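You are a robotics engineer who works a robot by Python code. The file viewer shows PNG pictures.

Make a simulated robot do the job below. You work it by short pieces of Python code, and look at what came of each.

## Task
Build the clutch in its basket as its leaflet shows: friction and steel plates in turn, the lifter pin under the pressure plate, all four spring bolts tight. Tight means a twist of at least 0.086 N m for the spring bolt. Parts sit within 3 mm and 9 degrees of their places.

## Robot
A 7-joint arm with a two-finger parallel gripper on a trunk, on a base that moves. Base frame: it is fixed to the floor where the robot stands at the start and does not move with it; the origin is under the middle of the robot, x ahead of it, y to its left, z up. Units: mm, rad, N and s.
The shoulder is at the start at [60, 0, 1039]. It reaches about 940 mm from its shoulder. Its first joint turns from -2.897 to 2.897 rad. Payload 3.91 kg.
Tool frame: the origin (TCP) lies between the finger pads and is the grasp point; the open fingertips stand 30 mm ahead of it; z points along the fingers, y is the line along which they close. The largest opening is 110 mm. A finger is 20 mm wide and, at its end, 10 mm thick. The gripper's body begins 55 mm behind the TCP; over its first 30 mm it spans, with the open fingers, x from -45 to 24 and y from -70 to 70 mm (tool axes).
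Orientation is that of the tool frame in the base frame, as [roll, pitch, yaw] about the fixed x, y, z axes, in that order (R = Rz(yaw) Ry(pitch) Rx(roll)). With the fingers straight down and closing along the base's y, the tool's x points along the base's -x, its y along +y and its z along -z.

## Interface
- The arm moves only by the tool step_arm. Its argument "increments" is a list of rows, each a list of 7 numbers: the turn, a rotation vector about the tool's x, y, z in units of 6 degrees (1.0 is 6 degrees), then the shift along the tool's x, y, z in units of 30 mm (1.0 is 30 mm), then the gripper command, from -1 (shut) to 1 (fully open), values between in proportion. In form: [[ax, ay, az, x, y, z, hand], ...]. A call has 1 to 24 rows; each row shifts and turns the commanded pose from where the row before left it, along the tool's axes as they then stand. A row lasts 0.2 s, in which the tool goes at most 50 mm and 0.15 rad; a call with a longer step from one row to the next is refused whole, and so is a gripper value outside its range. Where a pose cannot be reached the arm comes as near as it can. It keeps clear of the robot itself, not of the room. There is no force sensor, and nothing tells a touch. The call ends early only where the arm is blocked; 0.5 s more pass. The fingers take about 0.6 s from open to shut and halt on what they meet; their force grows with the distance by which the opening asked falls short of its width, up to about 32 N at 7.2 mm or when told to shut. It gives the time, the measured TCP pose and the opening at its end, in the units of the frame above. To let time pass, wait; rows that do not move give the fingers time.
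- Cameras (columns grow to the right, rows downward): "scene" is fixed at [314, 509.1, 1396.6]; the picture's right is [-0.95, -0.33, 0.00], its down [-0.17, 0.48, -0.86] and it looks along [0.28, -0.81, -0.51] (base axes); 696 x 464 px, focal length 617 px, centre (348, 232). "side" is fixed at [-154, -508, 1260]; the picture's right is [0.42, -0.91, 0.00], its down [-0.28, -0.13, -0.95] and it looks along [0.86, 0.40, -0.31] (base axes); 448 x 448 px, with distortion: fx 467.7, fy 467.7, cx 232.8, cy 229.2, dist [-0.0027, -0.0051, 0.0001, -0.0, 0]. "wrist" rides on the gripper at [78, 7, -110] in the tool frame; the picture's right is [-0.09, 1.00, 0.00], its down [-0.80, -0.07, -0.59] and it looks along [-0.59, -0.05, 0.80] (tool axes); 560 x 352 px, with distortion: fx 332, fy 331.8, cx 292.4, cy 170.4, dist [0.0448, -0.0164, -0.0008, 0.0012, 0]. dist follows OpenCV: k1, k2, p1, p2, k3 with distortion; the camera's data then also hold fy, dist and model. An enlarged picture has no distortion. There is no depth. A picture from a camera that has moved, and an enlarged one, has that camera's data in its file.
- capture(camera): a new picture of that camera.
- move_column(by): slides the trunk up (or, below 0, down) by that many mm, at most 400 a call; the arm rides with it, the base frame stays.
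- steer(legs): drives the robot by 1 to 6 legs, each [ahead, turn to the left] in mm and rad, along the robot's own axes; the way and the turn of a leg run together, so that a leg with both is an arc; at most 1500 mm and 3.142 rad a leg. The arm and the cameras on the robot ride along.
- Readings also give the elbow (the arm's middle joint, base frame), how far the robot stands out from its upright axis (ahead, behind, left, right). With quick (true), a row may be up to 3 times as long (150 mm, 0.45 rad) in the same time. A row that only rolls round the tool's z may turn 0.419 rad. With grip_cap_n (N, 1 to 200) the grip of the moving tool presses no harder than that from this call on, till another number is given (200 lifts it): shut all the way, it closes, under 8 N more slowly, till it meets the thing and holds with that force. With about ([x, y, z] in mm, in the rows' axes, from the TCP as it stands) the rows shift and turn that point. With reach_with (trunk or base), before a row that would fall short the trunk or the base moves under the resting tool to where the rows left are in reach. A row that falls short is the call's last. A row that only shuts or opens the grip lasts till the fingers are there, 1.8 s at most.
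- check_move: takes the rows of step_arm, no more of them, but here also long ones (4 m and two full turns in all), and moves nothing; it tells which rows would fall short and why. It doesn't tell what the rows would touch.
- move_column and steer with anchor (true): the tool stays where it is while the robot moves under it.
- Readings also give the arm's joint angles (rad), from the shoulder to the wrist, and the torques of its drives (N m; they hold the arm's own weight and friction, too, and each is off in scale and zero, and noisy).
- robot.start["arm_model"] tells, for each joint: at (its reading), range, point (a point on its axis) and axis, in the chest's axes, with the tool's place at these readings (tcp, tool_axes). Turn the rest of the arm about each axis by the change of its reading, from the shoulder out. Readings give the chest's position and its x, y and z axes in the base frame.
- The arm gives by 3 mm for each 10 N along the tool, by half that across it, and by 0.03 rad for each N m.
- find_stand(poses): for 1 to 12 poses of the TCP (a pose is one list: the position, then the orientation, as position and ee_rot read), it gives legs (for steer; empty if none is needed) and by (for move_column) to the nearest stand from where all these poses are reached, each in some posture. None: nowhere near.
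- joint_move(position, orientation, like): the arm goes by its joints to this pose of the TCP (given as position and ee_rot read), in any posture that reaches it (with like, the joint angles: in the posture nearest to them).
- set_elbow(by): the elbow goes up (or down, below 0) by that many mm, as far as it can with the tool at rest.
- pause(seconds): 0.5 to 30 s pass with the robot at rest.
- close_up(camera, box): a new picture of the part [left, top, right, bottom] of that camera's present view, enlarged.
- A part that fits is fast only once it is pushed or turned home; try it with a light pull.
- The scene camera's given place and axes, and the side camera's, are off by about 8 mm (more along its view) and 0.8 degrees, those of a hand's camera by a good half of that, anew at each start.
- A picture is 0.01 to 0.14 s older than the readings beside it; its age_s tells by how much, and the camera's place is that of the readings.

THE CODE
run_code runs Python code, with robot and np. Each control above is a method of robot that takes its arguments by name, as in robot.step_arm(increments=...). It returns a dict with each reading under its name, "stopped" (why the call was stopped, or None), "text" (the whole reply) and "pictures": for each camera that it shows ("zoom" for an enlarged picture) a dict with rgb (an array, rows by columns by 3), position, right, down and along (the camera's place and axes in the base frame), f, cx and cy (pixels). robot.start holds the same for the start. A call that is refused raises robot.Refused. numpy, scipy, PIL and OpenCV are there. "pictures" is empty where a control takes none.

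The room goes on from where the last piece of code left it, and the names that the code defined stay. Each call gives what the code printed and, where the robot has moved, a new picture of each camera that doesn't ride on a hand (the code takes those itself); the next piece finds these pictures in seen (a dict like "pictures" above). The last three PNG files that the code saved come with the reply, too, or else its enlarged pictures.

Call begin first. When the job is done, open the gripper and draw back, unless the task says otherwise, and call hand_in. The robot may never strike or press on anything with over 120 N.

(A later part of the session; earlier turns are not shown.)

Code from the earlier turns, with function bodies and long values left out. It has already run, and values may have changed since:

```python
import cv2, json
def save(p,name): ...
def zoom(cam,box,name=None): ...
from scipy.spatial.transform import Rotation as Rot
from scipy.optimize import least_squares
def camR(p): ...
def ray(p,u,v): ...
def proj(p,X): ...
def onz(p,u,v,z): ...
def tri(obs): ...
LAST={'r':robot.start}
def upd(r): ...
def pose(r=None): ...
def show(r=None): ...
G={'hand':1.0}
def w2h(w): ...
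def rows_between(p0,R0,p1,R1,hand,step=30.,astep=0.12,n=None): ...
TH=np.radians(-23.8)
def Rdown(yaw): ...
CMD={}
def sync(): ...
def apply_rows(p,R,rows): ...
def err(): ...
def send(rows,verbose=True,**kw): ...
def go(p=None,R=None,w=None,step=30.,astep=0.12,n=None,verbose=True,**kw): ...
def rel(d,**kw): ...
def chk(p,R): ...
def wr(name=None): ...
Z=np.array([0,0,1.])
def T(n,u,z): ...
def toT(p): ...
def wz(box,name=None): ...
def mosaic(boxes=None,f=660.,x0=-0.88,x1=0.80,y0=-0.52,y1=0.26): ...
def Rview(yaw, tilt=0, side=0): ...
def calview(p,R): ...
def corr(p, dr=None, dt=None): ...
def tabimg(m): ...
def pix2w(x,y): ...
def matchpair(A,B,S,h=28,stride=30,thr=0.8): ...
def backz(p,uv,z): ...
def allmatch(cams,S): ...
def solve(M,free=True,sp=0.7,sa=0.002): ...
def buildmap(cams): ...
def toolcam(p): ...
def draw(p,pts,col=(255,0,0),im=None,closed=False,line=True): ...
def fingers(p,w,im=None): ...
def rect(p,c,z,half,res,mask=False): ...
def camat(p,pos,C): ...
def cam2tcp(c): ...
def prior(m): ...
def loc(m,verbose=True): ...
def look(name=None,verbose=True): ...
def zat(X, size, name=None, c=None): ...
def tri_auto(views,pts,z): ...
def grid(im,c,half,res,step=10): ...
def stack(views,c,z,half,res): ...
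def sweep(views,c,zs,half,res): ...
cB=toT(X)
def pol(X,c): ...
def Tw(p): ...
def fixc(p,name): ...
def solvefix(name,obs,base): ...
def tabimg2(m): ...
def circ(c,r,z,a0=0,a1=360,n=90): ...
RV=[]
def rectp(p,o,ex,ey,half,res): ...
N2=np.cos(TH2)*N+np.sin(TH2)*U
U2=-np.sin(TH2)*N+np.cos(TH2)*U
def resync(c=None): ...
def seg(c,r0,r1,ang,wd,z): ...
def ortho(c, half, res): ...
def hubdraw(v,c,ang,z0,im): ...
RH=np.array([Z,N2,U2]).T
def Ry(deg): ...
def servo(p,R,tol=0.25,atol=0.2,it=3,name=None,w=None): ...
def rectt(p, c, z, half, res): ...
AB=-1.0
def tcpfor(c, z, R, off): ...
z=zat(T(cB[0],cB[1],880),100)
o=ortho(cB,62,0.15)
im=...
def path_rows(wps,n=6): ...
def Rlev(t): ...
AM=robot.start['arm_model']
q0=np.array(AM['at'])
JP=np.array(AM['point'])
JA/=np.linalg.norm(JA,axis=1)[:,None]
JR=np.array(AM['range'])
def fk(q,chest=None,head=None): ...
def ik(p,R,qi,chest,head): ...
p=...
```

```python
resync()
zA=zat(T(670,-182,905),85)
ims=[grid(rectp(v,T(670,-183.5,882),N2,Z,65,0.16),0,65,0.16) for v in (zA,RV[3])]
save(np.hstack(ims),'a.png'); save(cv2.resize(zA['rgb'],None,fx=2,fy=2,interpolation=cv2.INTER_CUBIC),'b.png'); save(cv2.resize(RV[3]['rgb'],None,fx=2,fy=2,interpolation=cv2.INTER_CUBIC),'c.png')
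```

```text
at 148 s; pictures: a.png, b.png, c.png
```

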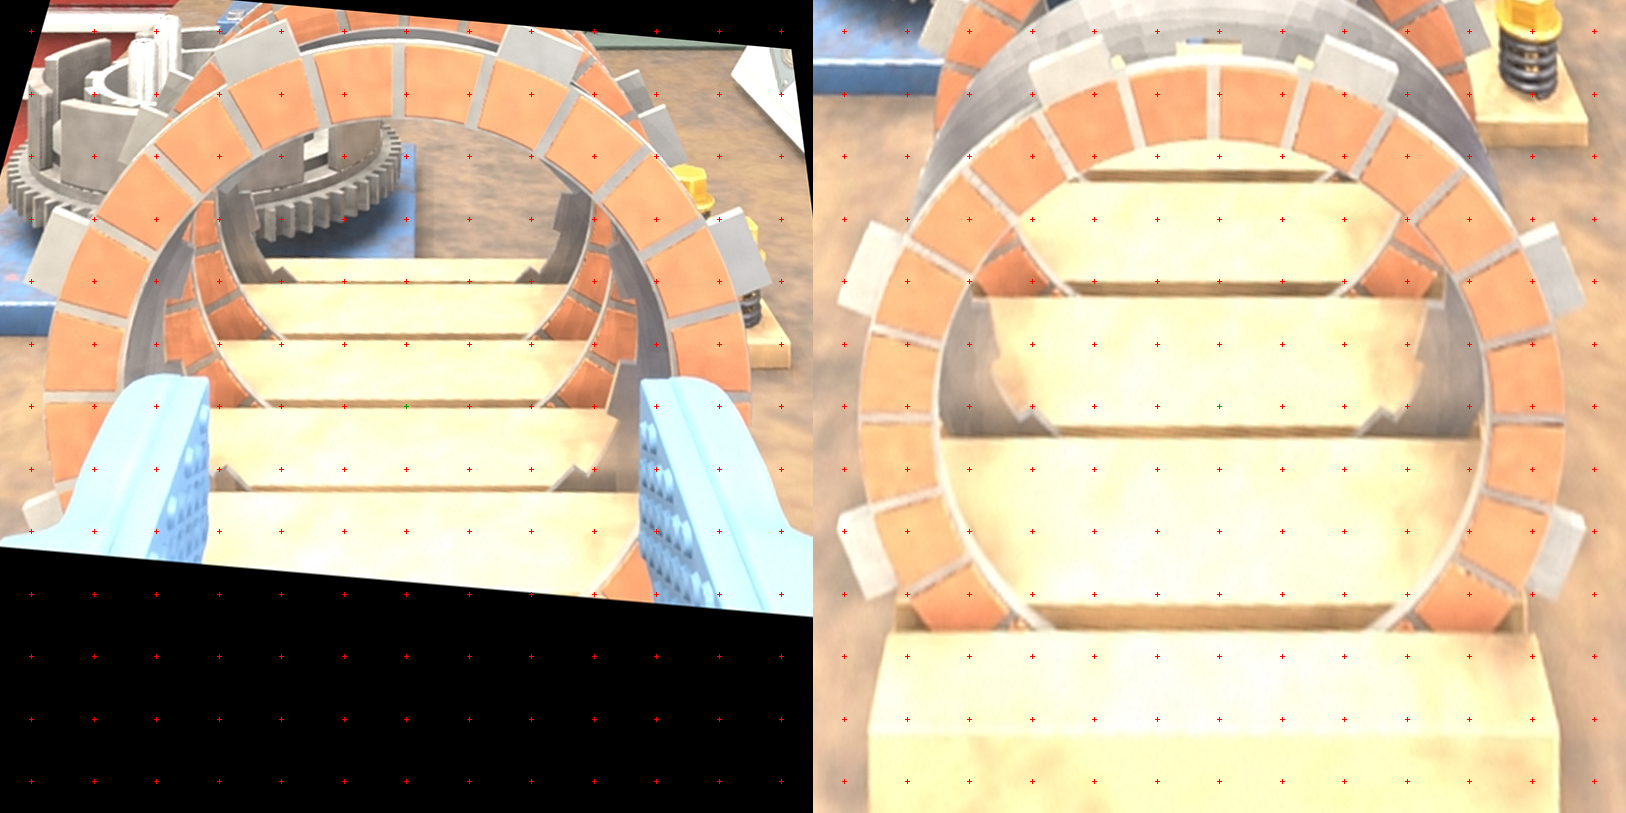

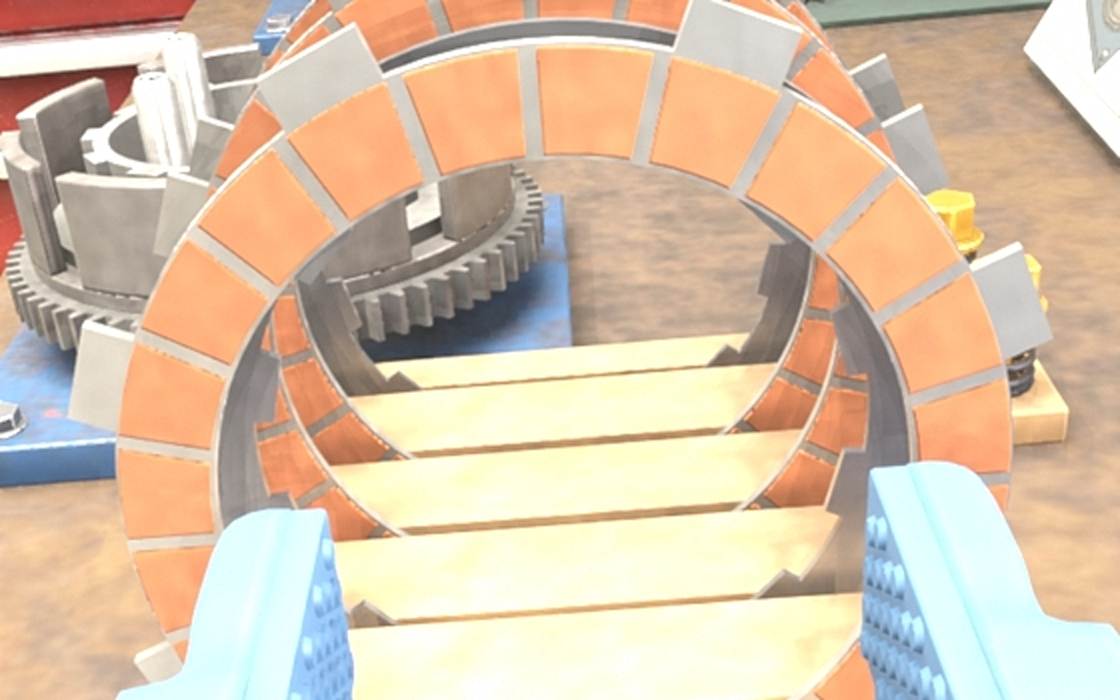

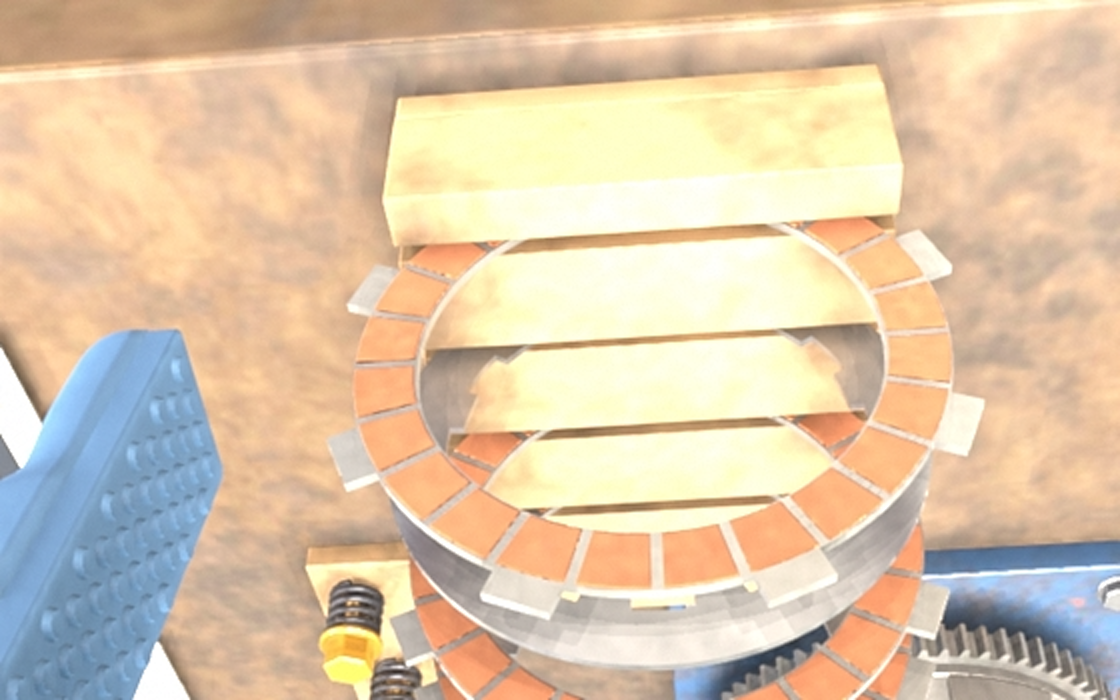

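```python
def rp(v,o,ex,ey,half,res,x,y): 
    X=o+(x*res-half)*ex+(half-y*res)*ey; return (v,*proj(v,X)[0])
o_=T(670,-183.5,882)
prs={'top out':((398,46),(400,66)),'top in':((399,116),(400,138)),'left out':((48,397),(50,420)),'left in':((120,397),(122,420)),'r15 out':((739,305),(738,329)),'r15 in':((670,323),(668,347)),'tabL1':((57,207),(59,230)),'tabL2':((23,281),(25,304)),'tabR1':((740,210),(739,231)),'tabR2':((772,283),(771,306))}
Q={}
for k,(a,b) in prs.items():
    X,e=tri([rp(zA,o_,N2,Z,65,.16,*a),rp(RV[3],o_,N2,Z,65,.16,*b)]); Q[k]=toT(X); print(k,toT(X),e)
ce=np.array([Q['top out'][0],Q['left out'][2]])
for k,v in Q.items(): d=v[[0,2]]-ce; print(k,np.hypot(*d).round(2),np.degrees(np.arctan2(d[1],d[0])).round(2))
```

```text
top out [ 668.71 -190.03  941.19] [0.01, 0.01]
top in [ 668.78 -190.64  930.56] [0.08, 0.08]
left out [ 614.97 -190.11  887.57] [0.05, 0.05]
left in [ 626.02 -190.32  887.58] [0.04, 0.04]
r15 out [ 720.67 -192.39  901.91] [0.21, 0.21]
r15 in [ 710.03 -192.2   899.15] [0.29, 0.29]
tabL1 [ 616.33 -190.06  916.69] [0.05, 0.05]
tabL2 [ 611.11 -189.99  905.34] [0.05, 0.05]
tabR1 [ 721.14 -191.39  916.06] [0.19, 0.19]
tabR2 [ 725.83 -192.16  905.14] [0.2, 0.2]
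top out 53.63 90.0
top in 43.0 89.91
left out 53.75 180.0
left in 42.69 179.98
r15 out 53.9 15.43
r15 in 42.91 15.66
tabL1 59.94 150.92
tabL2 60.28 162.85
tabR1 59.67 28.52
tabR2 59.76 17.1
at 148 s; pictures: none, as the robot has not moved
```

```python
cF=T(668.7,-191.1,887.5)
c=servo(cF-U2*38,RH,it=3,tol=0.4,atol=0.3,name='a.png')
c=servo(cF-U2*(30-7.0),RH,it=2,tol=0.4,atol=0.3,name='b.png')
v=fixc(zoom('scene',[370,150,480,245]),'scene'); save(v,'c.png'); show()
```

```text
servo 0 n 78 err [ 0.35 -0.5  -0.39] [0.11 0.21 0.12]
servo 1 n 80 err [0.07 0.97 0.5 ] [-0.24 -0.2   0.05]
servo 2 n 74 err [-0.48  0.26 -1.15] [ 0.46 -0.22  0.09]
servo 0 n 66 err [ 1.   -0.38  0.08] [-0.21 -0.08  0.12]
servo 1 n 61 err [-0.47 -0.53  0.7 ] [ 0.13  0.24 -0.38]
t 153.8 pos [524.8, -468.4, 887.3] rot [-1.284, -1.567, -0.726] grip 50.0 stopped None
  q [1.014, 1.292, 0.508, 1.218, 0.649, 1.791, 0.785] tau [-0.48, -22.42, 5.37, -3.98, 0.84, 0.89, -0.04] elbow [252.6, -451.2, 1109.5] base [127.0, -58.2, -0.417] chest [129.4, -58.3, 1035.7]
at 154 s; pictures: scene, side, a.png, b.png, c.png
```

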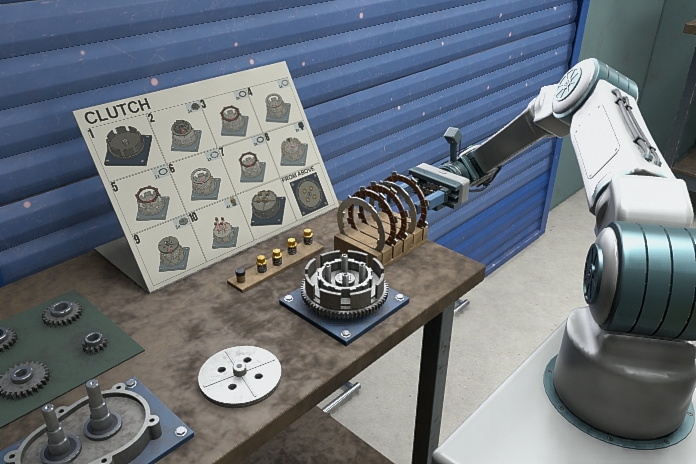

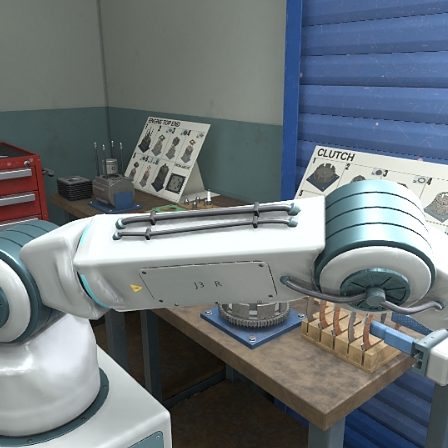

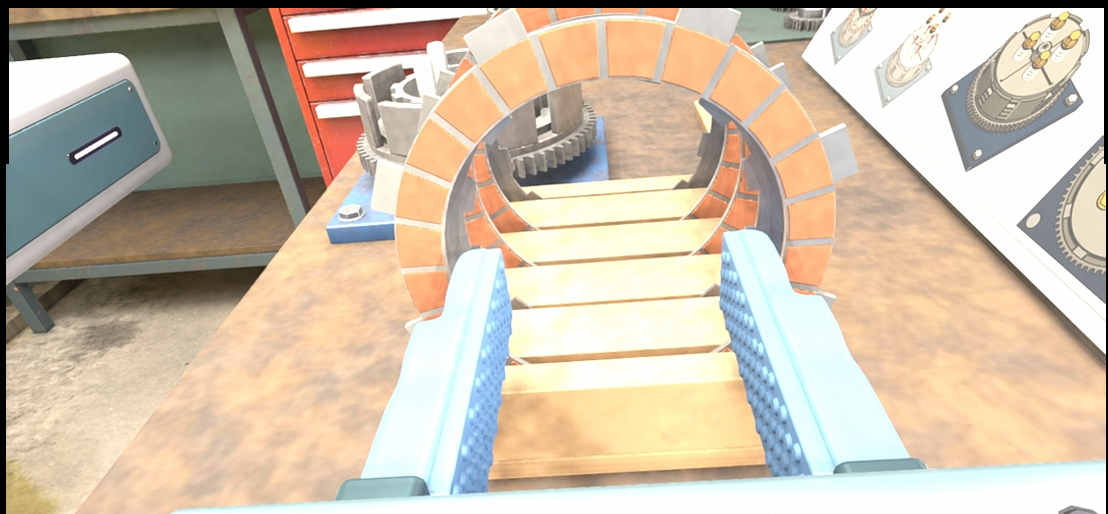

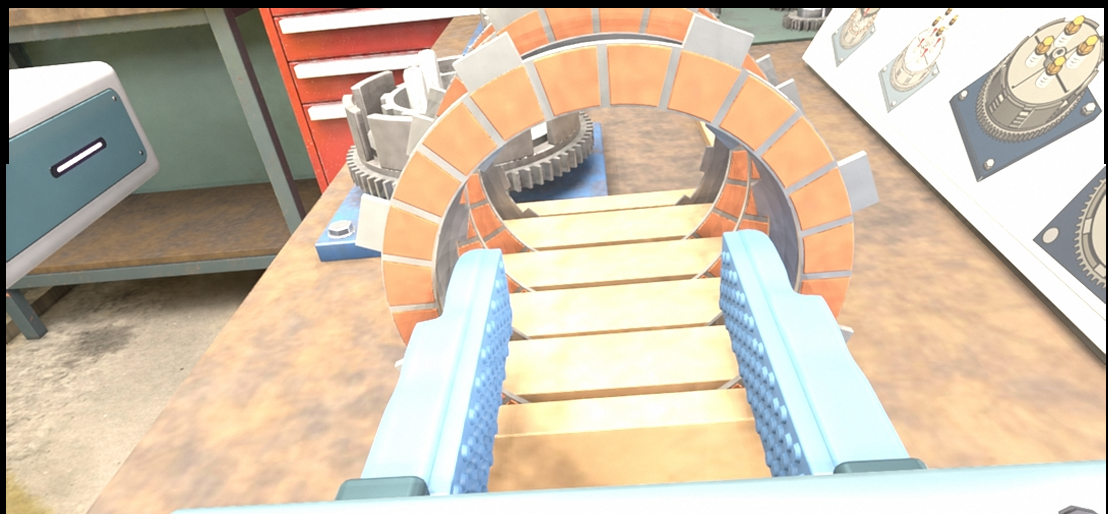

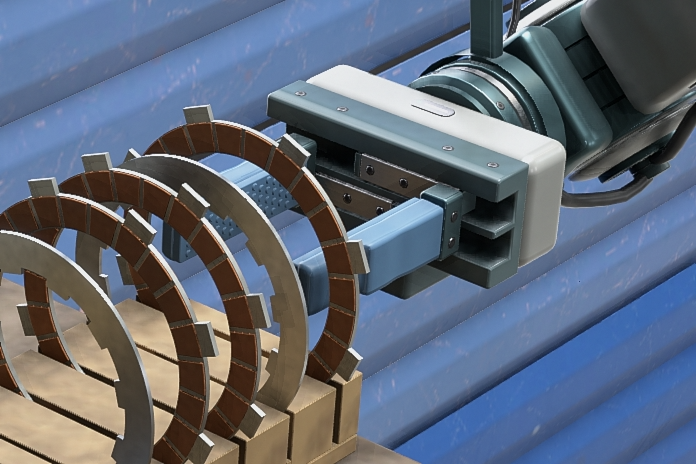

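```python
from scipy.ndimage import map_coordinates, gaussian_filter1d
def fmodel(gw=0.85,r0=42.9,r1=53.75):
    P=[];Nn=[]
    for k in range(24):
        a=np.radians(15*k); e=np.array([np.cos(a),np.sin(a)]); t=np.array([-e[1],e[0]])
        for r in (45,48.3,51.5):
            for s in (-1,1): P.append(r*e+s*gw*t); Nn.append(-s*t)
        for d in (4,7.5,11):
            b=a+np.radians(d); e2=np.array([np.cos(b),np.sin(b)])
            P.append(r1*e2);Nn.append(e2);P.append(r0*e2);Nn.append(-e2)
    return np.c_[np.array(P),np.zeros(len(P))],np.c_[np.array(Nn),np.zeros(len(P))]
def chroma(rgb):
    f=rgb.astype(np.float32); return (f[...,0]-f[...,2])/(f.sum(2)+30)
def edgefit(views,model,o,Rm,mode='chroma',Ss=(2.0,1.2,0.7,0.7),thr=0.04,prior=(5,5,5,.1,.1,.1),verbose=True):
    P,Nn=model; o0=np.array(o,float);R0=Rm.copy(); x=np.zeros(6)
    def ps(x): return o0+R0@x[:3],R0@Rot.from_rotvec(x[3:]).as_matrix()
    ims=[chroma(v['rgb']) if mode=='chroma' else v['rgb'].astype(np.float32) for v in views]
    for S in Ss:
        o,R=ps(x); obs=[]; ts=np.arange(-S-.3,S+.301,0.05)
        for v,im in zip(views,ims):
            X=(P[:,None,:]+ts[None,:,None]*Nn[:,None,:]).reshape(-1,3)@R.T+o; uv=proj(v,X)
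            H_,W_=im.shape[:2]; inside=((uv[:,0]>2)&(uv[:,0]<W_-3)&(uv[:,1]>2)&(uv[:,1]<H_-3)).reshape(len(P),-1).all(1)
            if mode=='chroma':
                pr=map_coordinates(im,[uv[:,1],uv[:,0]],order=1).reshape(len(P),-1); g=-gaussian_filter1d(pr,3,axis=1,order=1)/0.05
            else:
                g=np.sqrt(sum((gaussian_filter1d(map_coordinates(im[...,k],[uv[:,1],uv[:,0]],order=1).reshape(len(P),-1),3,axis=1,order=1)/0.05)**2 for k in range(3)))
            g=g[:,6:-6]; j=g.argmax(1); ok=inside&(g.max(1)>thr)&(j>0)&(j<g.shape[1]-1)
            obs.append((v,np.where(ok)[0],uv.reshape(len(P),-1,2)[np.arange(len(P)),j+6][ok]))
        def f(x):
            o,R=ps(x); rr=[]
            for v,idx,uv in obs:
                d=np.c_[(uv[:,0]-v['cx'])/v['f'],(uv[:,1]-v['cy'])/v['f'],np.ones(len(uv))]@camR(v)@R; c_=(v['position']-o)@R
                Y=c_+d*((P[idx,2]-c_[2])/d[:,2])[:,None]; r=((Y-P[idx])*Nn[idx]).sum(1)/(S*0.2); rr.append(r/np.sqrt(1+r*r/2))
            return np.r_[np.concatenate(rr),x/np.array(prior)]
        s=least_squares(f,x,x_scale=[1,1,1,.02,.02,.02]); x=s.x
    o,R=ps(x); r=s.fun[:-6]
    if verbose: print('fit n',len(r),'inl',int((np.abs(r)<1).sum()),'med %.3f'%(np.median(np.abs(r))*S*.2),'o',o,'rot',np.degrees(Rot.from_matrix(R).as_rotvec()))
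    return o,R
def foutline(v,o,R,im=None,col=(0,0,255)):
    a=np.radians(np.arange(0,361,3))
    for r in (42.6,54): im=draw(v,np.c_[r*np.cos(a),r*np.sin(a),0*a]@R.T+o,col,im)
    for k in range(8):
        b=np.radians(22.5+45*k); e=np.array([np.cos(b),np.sin(b),0]);t=np.array([-e[1],e[0],0])
        im=draw(v,np.array([53.7*e-6.1*t,59.6*e-6.1*t,59.6*e+6.1*t,53.7*e+6.1*t])@R.T+o,col,im)
    return im
FM=fmodel()
def handview(): return toolcam(mosaic(boxes=[[170,0,330,100],[290,0,450,100],[170,80,330,180],[290,80,450,180],[190,160,430,260]],f=1100.,x0=-0.42,x1=0.5,y0=-0.52,y1=0.24))
hv=handview(); p,R=cam2tcp(LAST['cam']); print(R.T@(cF-p))
o,Rm=edgefit([hv],FM,R.T@(cF-p),np.eye(3)); save(foutline(hv,o,Rm),'a.png')
```

```text
[-0.75  0.31 23.54]
fit n 167 inl 158 med 0.047 o [ 0.08  0.6  22.88] rot [ 0.61 -0.07 -0.07]
at 154 s; pictures: a.png
```

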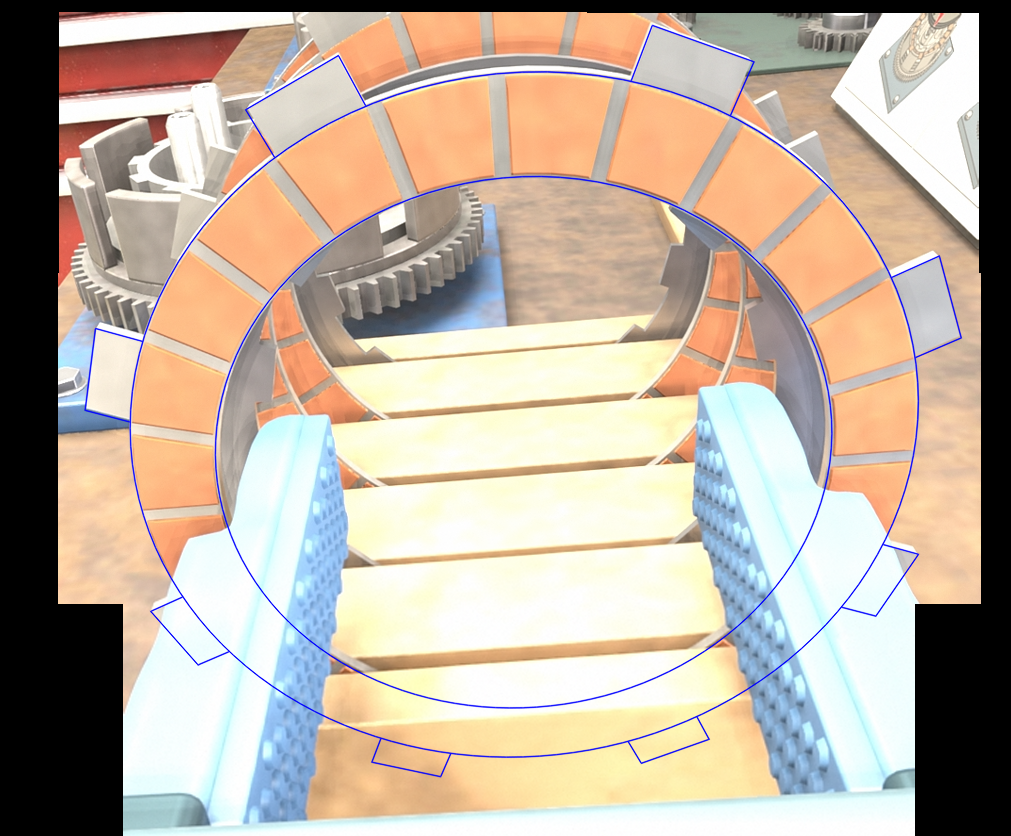

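```python
go(w=58,n=3); go(w=70,n=5,grip_cap_n=20)
hv=handview(); o,Rm=edgefit([hv],FM,o,Rm); save(foutline(hv,o,Rm),'a.png')
```

```text
at [ 524.9 -468.5  887.1] err [ 0.47 -2.63 -1.1 ] [-0.06 -0.01 -0.21] grip 58.0 tau [-0.28, -22.9, 5.53, -3.72, 0.84, 0.84, -0.02]
at [ 522.9 -468.1  887.5] err [-1.53 -2.23 -0.7 ] [-0.1  -0.05  0.02] grip 66.6 tau [-0.27, -22.73, 5.42, -3.86, 0.84, 0.84, -0.02]
fit n 164 inl 148 med 0.048 o [ 0.41 -0.06 23.  ] rot [ 0.6  -0.11 -0.2 ]
at 156 s; pictures: scene, side, a.png
```

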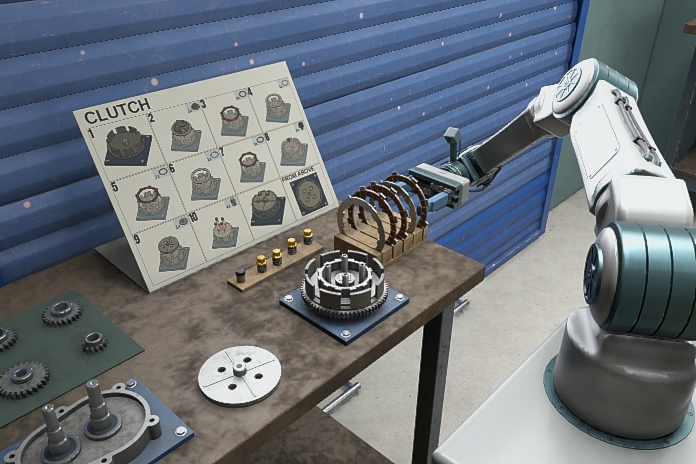

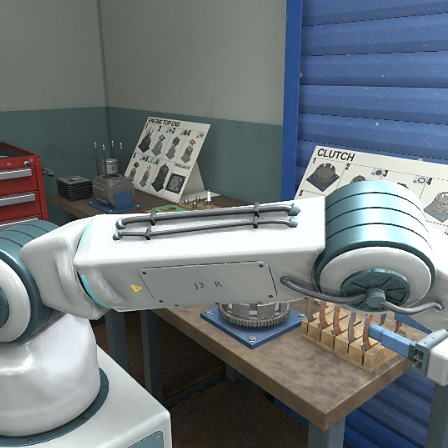

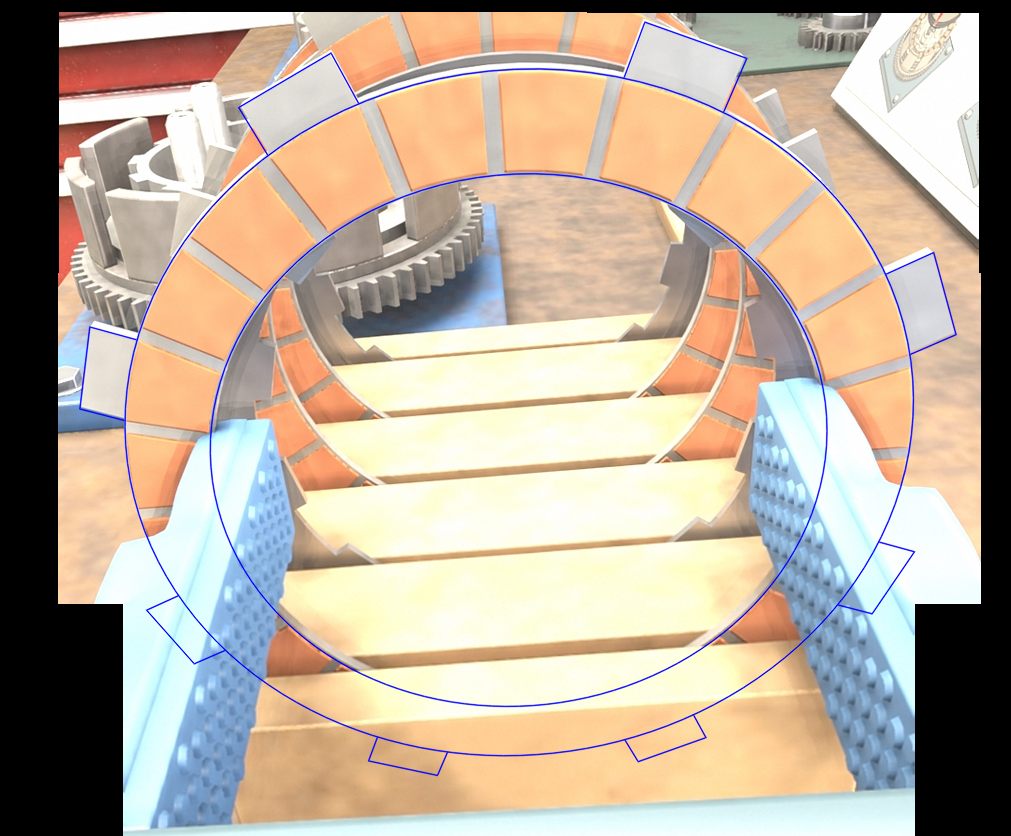

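```python
go(w=75,n=3)
rel([0,0,10],step=4)
hv=handview(); o,Rm=edgefit([hv],FM,o,Rm)
rel([0,0,25],step=6); rel([0,0,15],step=10)
hv=handview(); o,Rm=edgefit([hv],FM,o,Rm); save(foutline(hv,o,Rm),'a.png')
v=fixc(zoom('scene',[370,130,480,235]),'scene'); save(v,'c.png')
```

```text
at [ 522.9 -468.1  887.5] err [-1.53 -2.23 -0.7 ] [0.08 0.09 0.02] grip 67.9 tau [-0.34, -22.65, 5.23, -3.77, 0.77, 0.79, -0.03]
at [ 524.2 -469.   897.9] err [-0.23 -3.13 -0.3 ] [-0.1   0.02  0.02] grip 67.9 tau [0.11, -22.94, 5.67, -3.73, 0.96, 0.96, 0.02]
fit n 188 inl 173 med 0.047 o [ 0.41 -0.06 22.96] rot [ 0.64 -0.17 -0.17]
at [ 522.4 -468.3  921.7] err [-2.03 -2.43 -1.5 ] [-0.03  0.11 -0.1 ] grip 67.9 tau [-0.27, -22.81, 5.76, -3.99, 1.0, 0.95, 0.0]
at [ 523.1 -467.8  936.7] err [-1.33 -1.93 -1.5 ] [-0.14 -0.09 -0.15] grip 67.9 tau [-0.2, -22.96, 6.02, -3.86, 0.98, 0.78, -0.04]
fit n 239 inl 224 med 0.051 o [ 0.43 -0.06 22.89] rot [ 0.65 -0.23 -0.17]
at 174 s; pictures: scene, side, a.png, c.png
```

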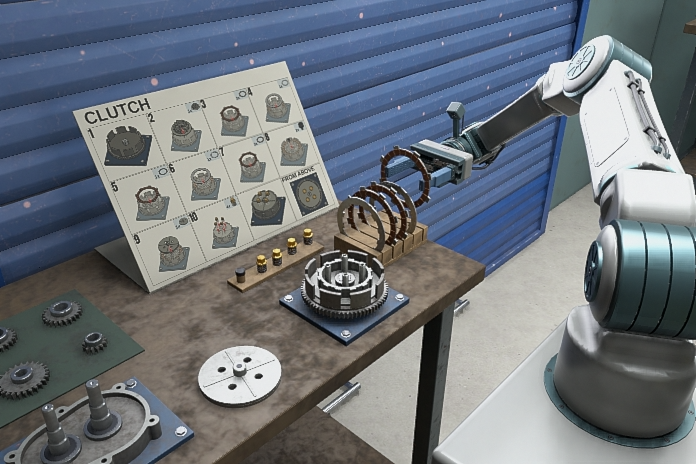

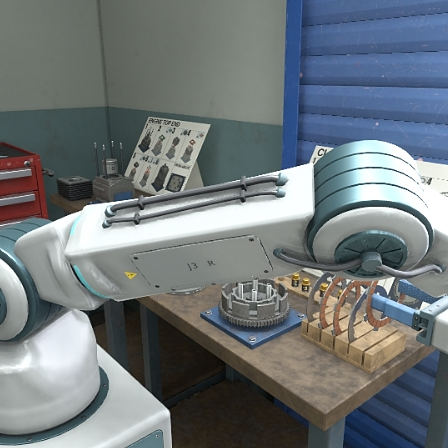

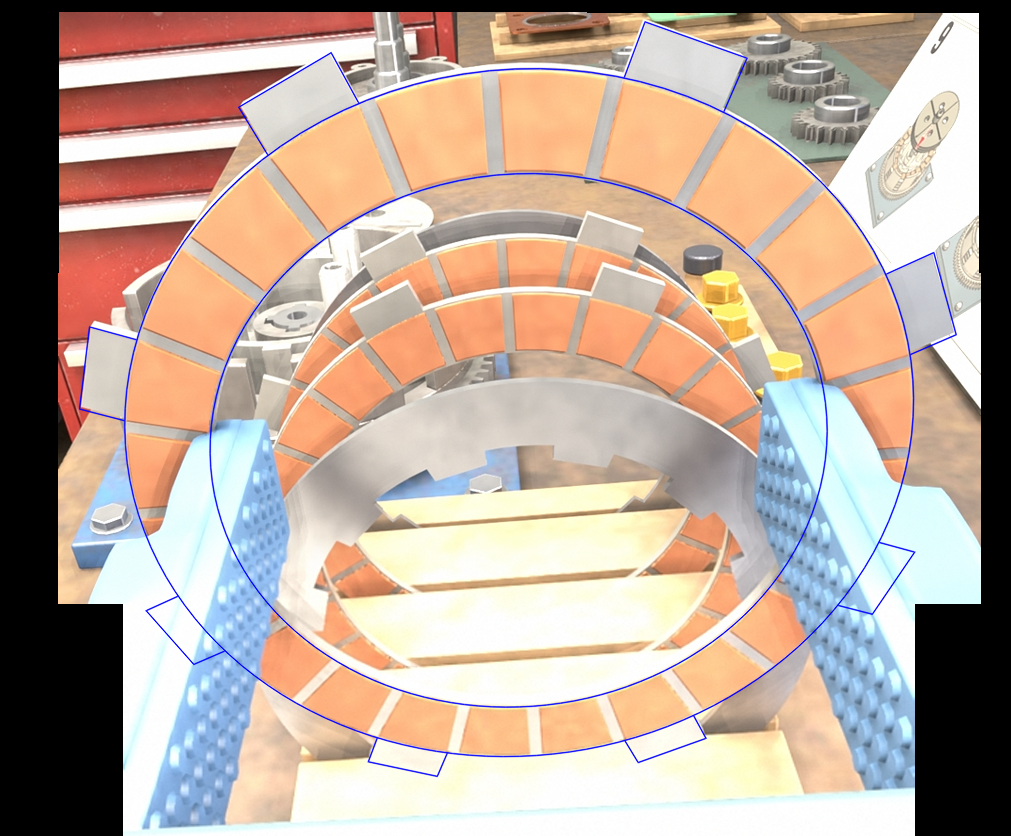

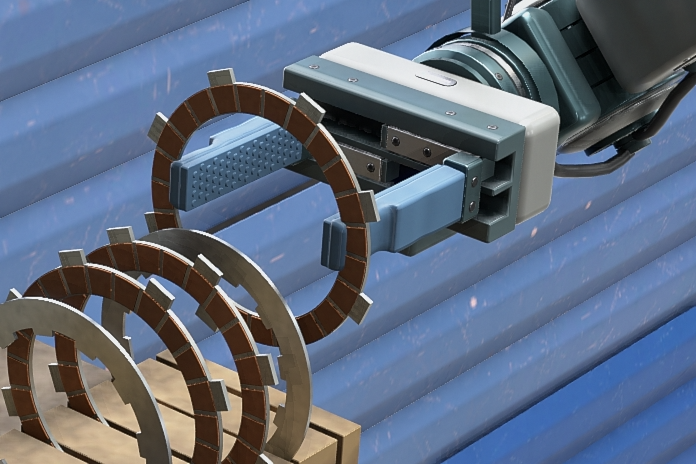

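```python
def to_basket(yaw):
    go(T(660,-205,1035),Rlev(80),step=15,astep=0.06,verbose=False)
    go(T(630,-150,1040),Rlev(45),step=15,astep=0.06,verbose=False)
    go(T(605,-50,1030),Rlev(0),step=20,astep=0.07,verbose=False)
    go(T(602,36,960),Ry(yaw),step=20,astep=0.08)
YF=AB-22.5
to_basket(YF); show()
upd(robot.pause(seconds=0.5)); c=look('b.png'); resync()
hv=handview(); o,Rm=edgefit([hv],FM,o,Rm); save(foutline(hv,o,Rm),'a.png')
```

```text
at [ 564.  -210.5  957.8] err [-1.33 -0.5  -2.2 ] [-0.34  0.12  0.05] grip 68.0 tau [-0.18, -11.37, 2.55, -5.35, 0.04, -0.05, -0.02]
t 187.8 pos [564.0, -210.5, 957.8] rot [-3.136, 0.003, 2.317] grip 68.0 stopped None
  q [0.489, 0.333, 0.674, 2.129, -0.307, 0.775, 0.787] tau [-0.18, -11.37, 2.55, -5.35, 0.04, -0.05, -0.02] elbow [295.5, -187.3, 1389.1] base [127.0, -58.2, -0.417] chest [129.5, -57.0, 1039.8]
loc n 183 res 0.06 dprior [ 0.67 -0.18  0.24 -0.02 -0.16  0.25] tcpT [601.67  34.51 957.94] -cmd [-0.33 -1.49 -2.06] [-0.41  0.12 -0.06]
fit n 233 inl 189 med 0.057 o [ 0.36 -0.05 23.11] rot [ 0.64 -0.13 -0.12]
at 196 s; pictures: scene, side, b.png, a.png
```

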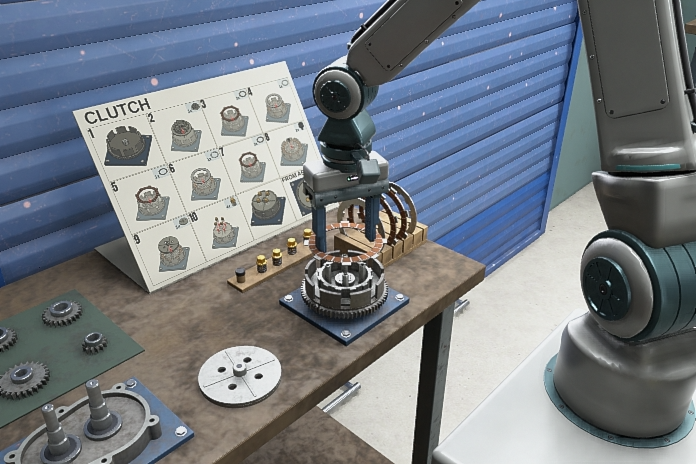

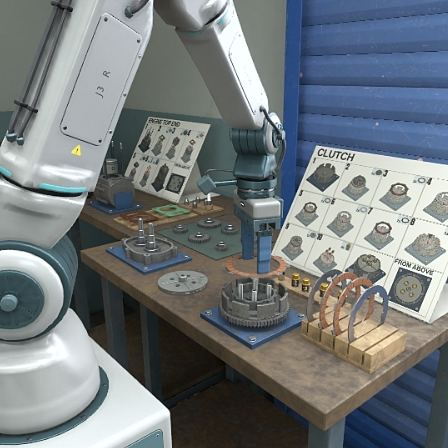

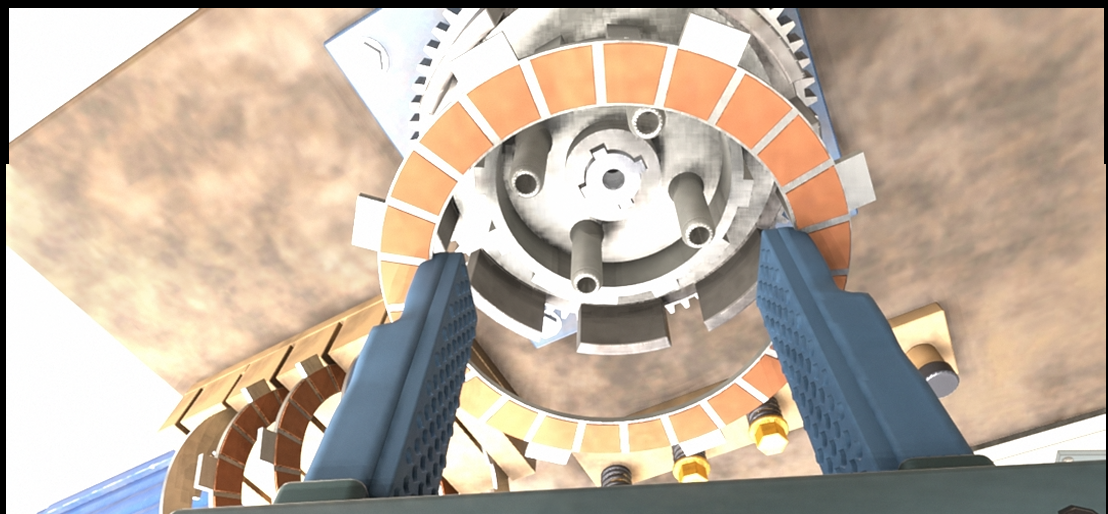

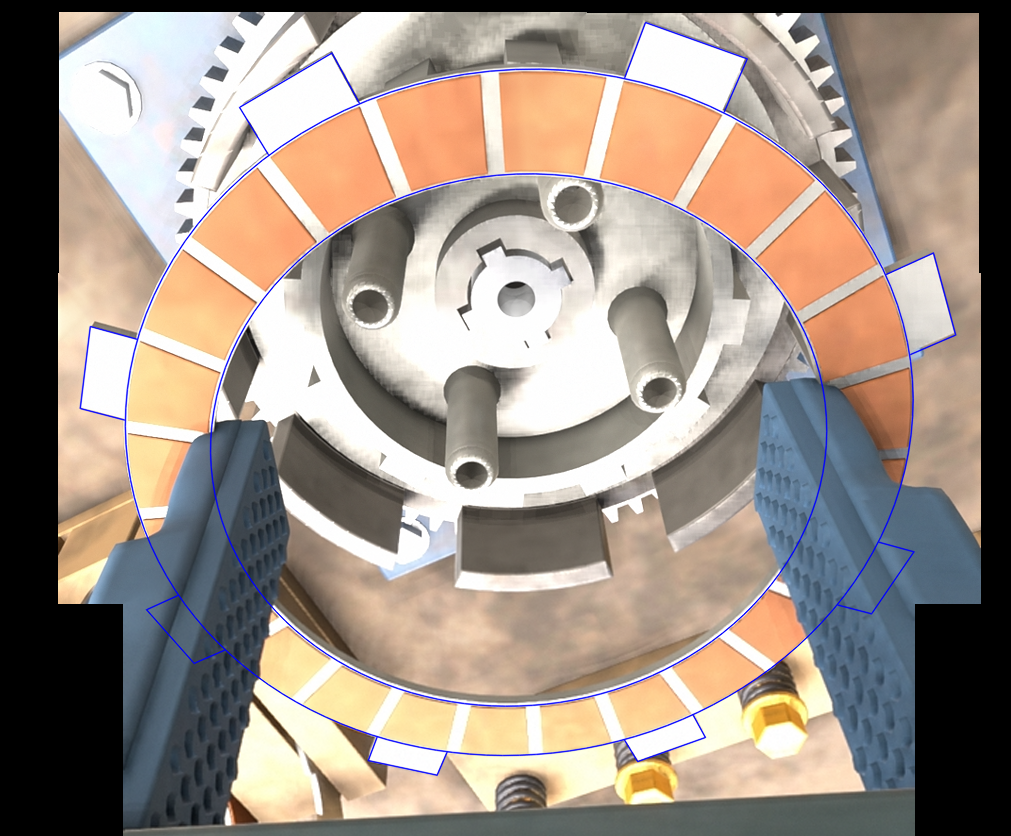

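```python
def platepose(o,Rm,zf,yaw,c=None):
    c=cB if c is None else c
    R=Ry(yaw)@Rm.T; return T(c[0],c[1],zf)-R@o,R
def basketdraw(v,im=None,ang=None,z=881.8,col=(255,0,0),sw=13.6):
    ang=AB if ang is None else ang
    for k in range(8):
        a0=ang+45*k; di=np.degrees(np.arcsin(sw/2/55.8)); do=np.degrees(np.arcsin(sw/2/59.8))
        im=draw(v,np.vstack([circ(cB,55.8,z,a0+di,a0+45-di,10),circ(cB,59.8,z,a0+45-do,a0+do,10)]),col,im,closed=True)
    return im
def worldview(c=None):
    c=c or LAST['cam']; hv=handview(); return hv,camat(hv,c['position'],camR(c).T)
c=servo(*platepose(o,Rm,889,YF),it=3,tol=0.3,atol=0.3)
hv,wv=worldview(); o,Rm=edgefit([hv],FM,o,Rm); save(basketdraw(wv),'a.png')
p,R=cam2tcp(c); print('plate',toT(p+R@o))
```

```text
servo 0 n 182 err [ 0.76 -1.06 -0.95] [ 0.05 -0.05  0.07]
servo 1 n 176 err [0.7  0.64 0.12] [ 0.03 -0.08  0.07]
servo 2 n 159 err [ 0.03  0.01 -0.02] [ 0.05 -0.06  0.06]
fit n 228 inl 175 med 0.052 o [ 0.37 -0.04 23.05] rot [ 0.58 -0.02 -0.23]
plate [602.02  36.26 889.05]
at 216 s; pictures: scene, side, a.png
```

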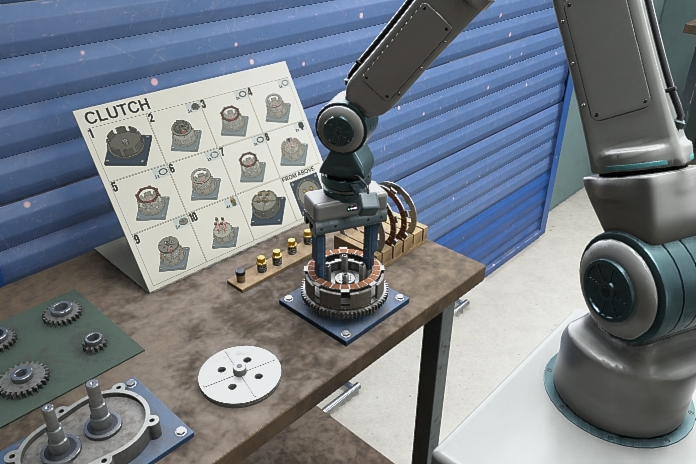

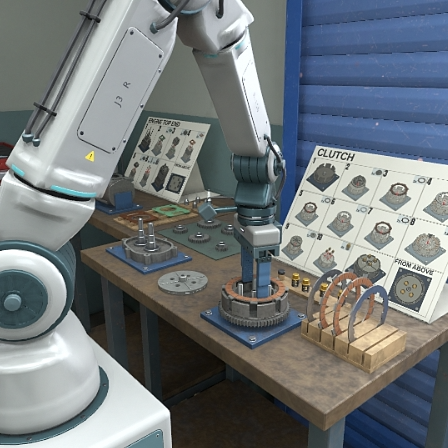

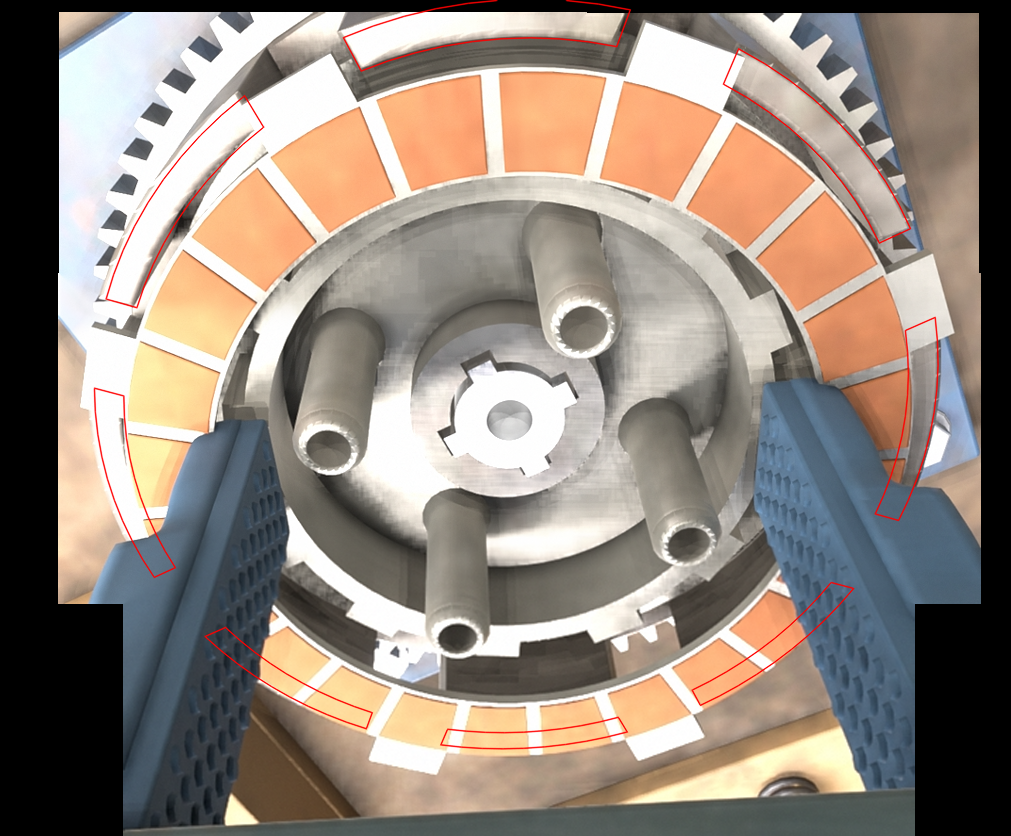

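```python
c=servo(*platepose(o,Rm,885.0,YF),it=4,tol=0.25,atol=0.3)
hv,wv=worldview(); o,Rm=edgefit([hv],FM,o,Rm); save(basketdraw(wv),'a.png')
p,R=cam2tcp(c); print('plate',toT(p+R@o),'tips',p[2]-30)
v=fixc(zoom('scene',[295,235,395,310]),'scene'); save(v,'b.png')
```

```text
servo 0 n 123 err [-0.16  0.32  0.05] [0.15 0.01 0.17]
servo 1 n 105 err [-0.88 -0.29 -0.11] [ 0.14  0.01 -0.34]
servo 2 n 121 err [0.51 0.07 0.82] [-0.23  0.36  0.16]
servo 3 n 150 err [ 0.17  0.13 -0.16] [-0.24 -0.33  0.18]
fit n 235 inl 192 med 0.049 o [ 0.37 -0.02 23.04] rot [ 0.61 -0.15 -0.24]
plate [602.27  36.27 884.84] tips 877.8844209769318
at 241 s; pictures: scene, side, a.png, b.png
```

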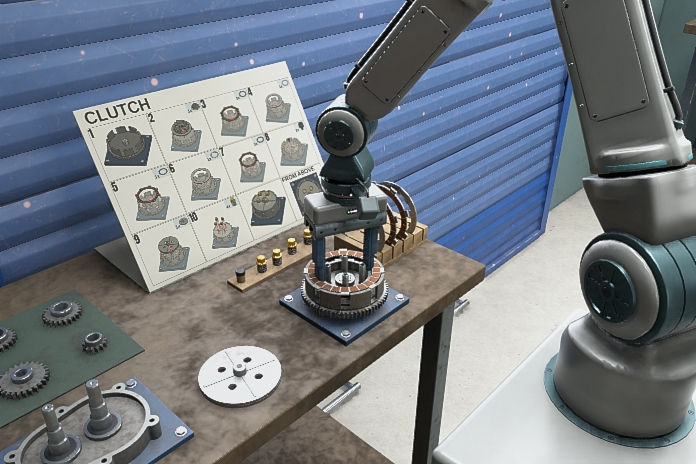

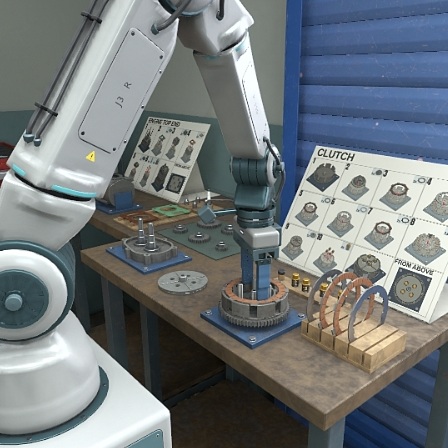

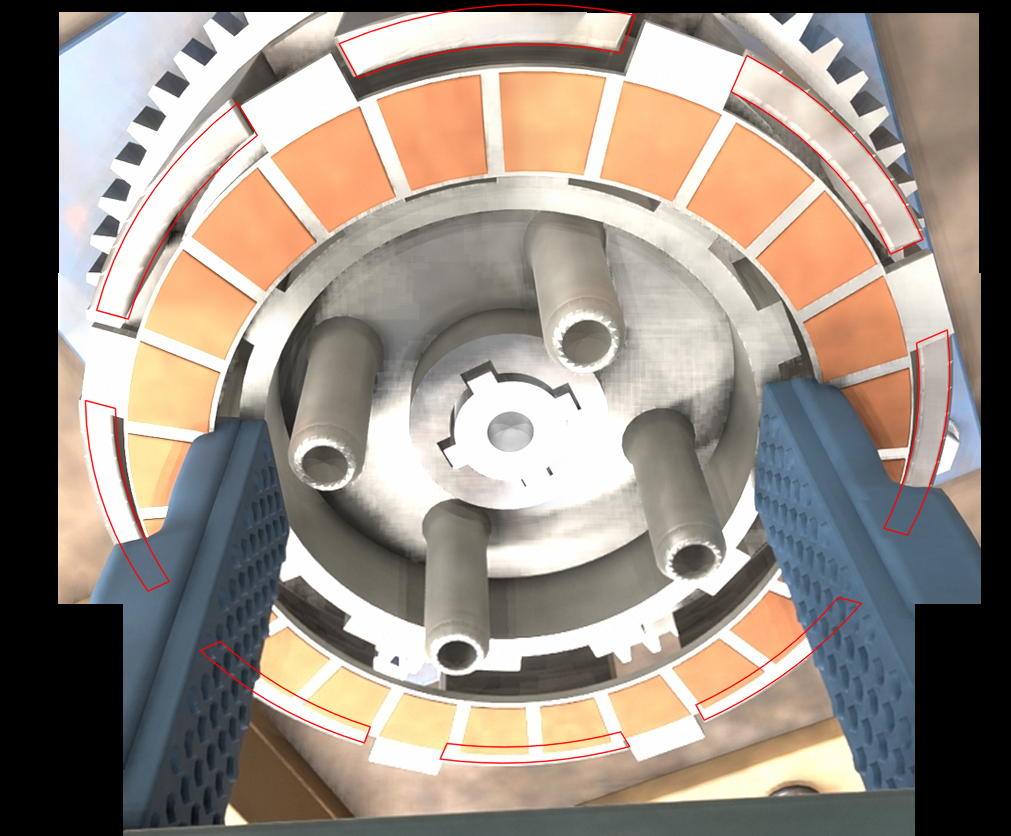

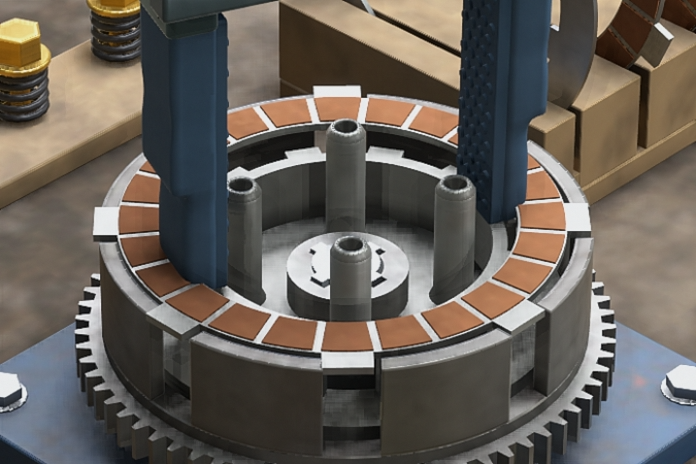

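```python
go(w=60.5,n=5)
v=fixc(zoom('scene',[295,235,395,310]),'scene'); save(v,'b.png')
rel([0,0,30],step=8); upd(robot.pause(seconds=0.5)); c=look(); resync()
hv,wv=worldview()
def checkF(views,z0,yaw):
    o,R=edgefit(views,FM,T(cB[0],cB[1],z0),Ry(yaw),verbose=False); e=toT(np.degrees(Rot.from_matrix(R@Ry(yaw).T).as_rotvec()))
    print('plate top at',toT(o),'d',toT(o)[:2]-cB[:2],'rot',e); return o,R
oo,RR=checkF([wv],864,YF); save(foutline(wv,oo,RR),'a.png')
```

```text
at [ 565.3 -209.4  907.4] err [-0.41  0.74 -0.48] [-0.06 -0.05 -0.35] grip 60.8 tau [-0.37, -12.5, 2.49, -4.63, 0.04, -0.02, 0.0]
at [ 564.8 -210.2  939.9] err [-0.91 -0.06  2.02] [-0.06 -0.05 -0.35] grip 60.8 tau [-0.01, -11.49, 2.45, -5.33, 0.09, 0.1, -0.04]
loc n 146 res 0.05 dprior [ 1.44  0.58  1.31  0.1   0.9  -0.21] tcpT [601.02  36.69 938.83] -cmd [-1.38  0.68  0.95] [-0.01  0.02 -0.23]
plate top at [600.54  36.61 866.37] d [-1.43  0.39] rot [0.32 0.11 0.28]
at 246 s; pictures: scene, side, b.png, a.png
```

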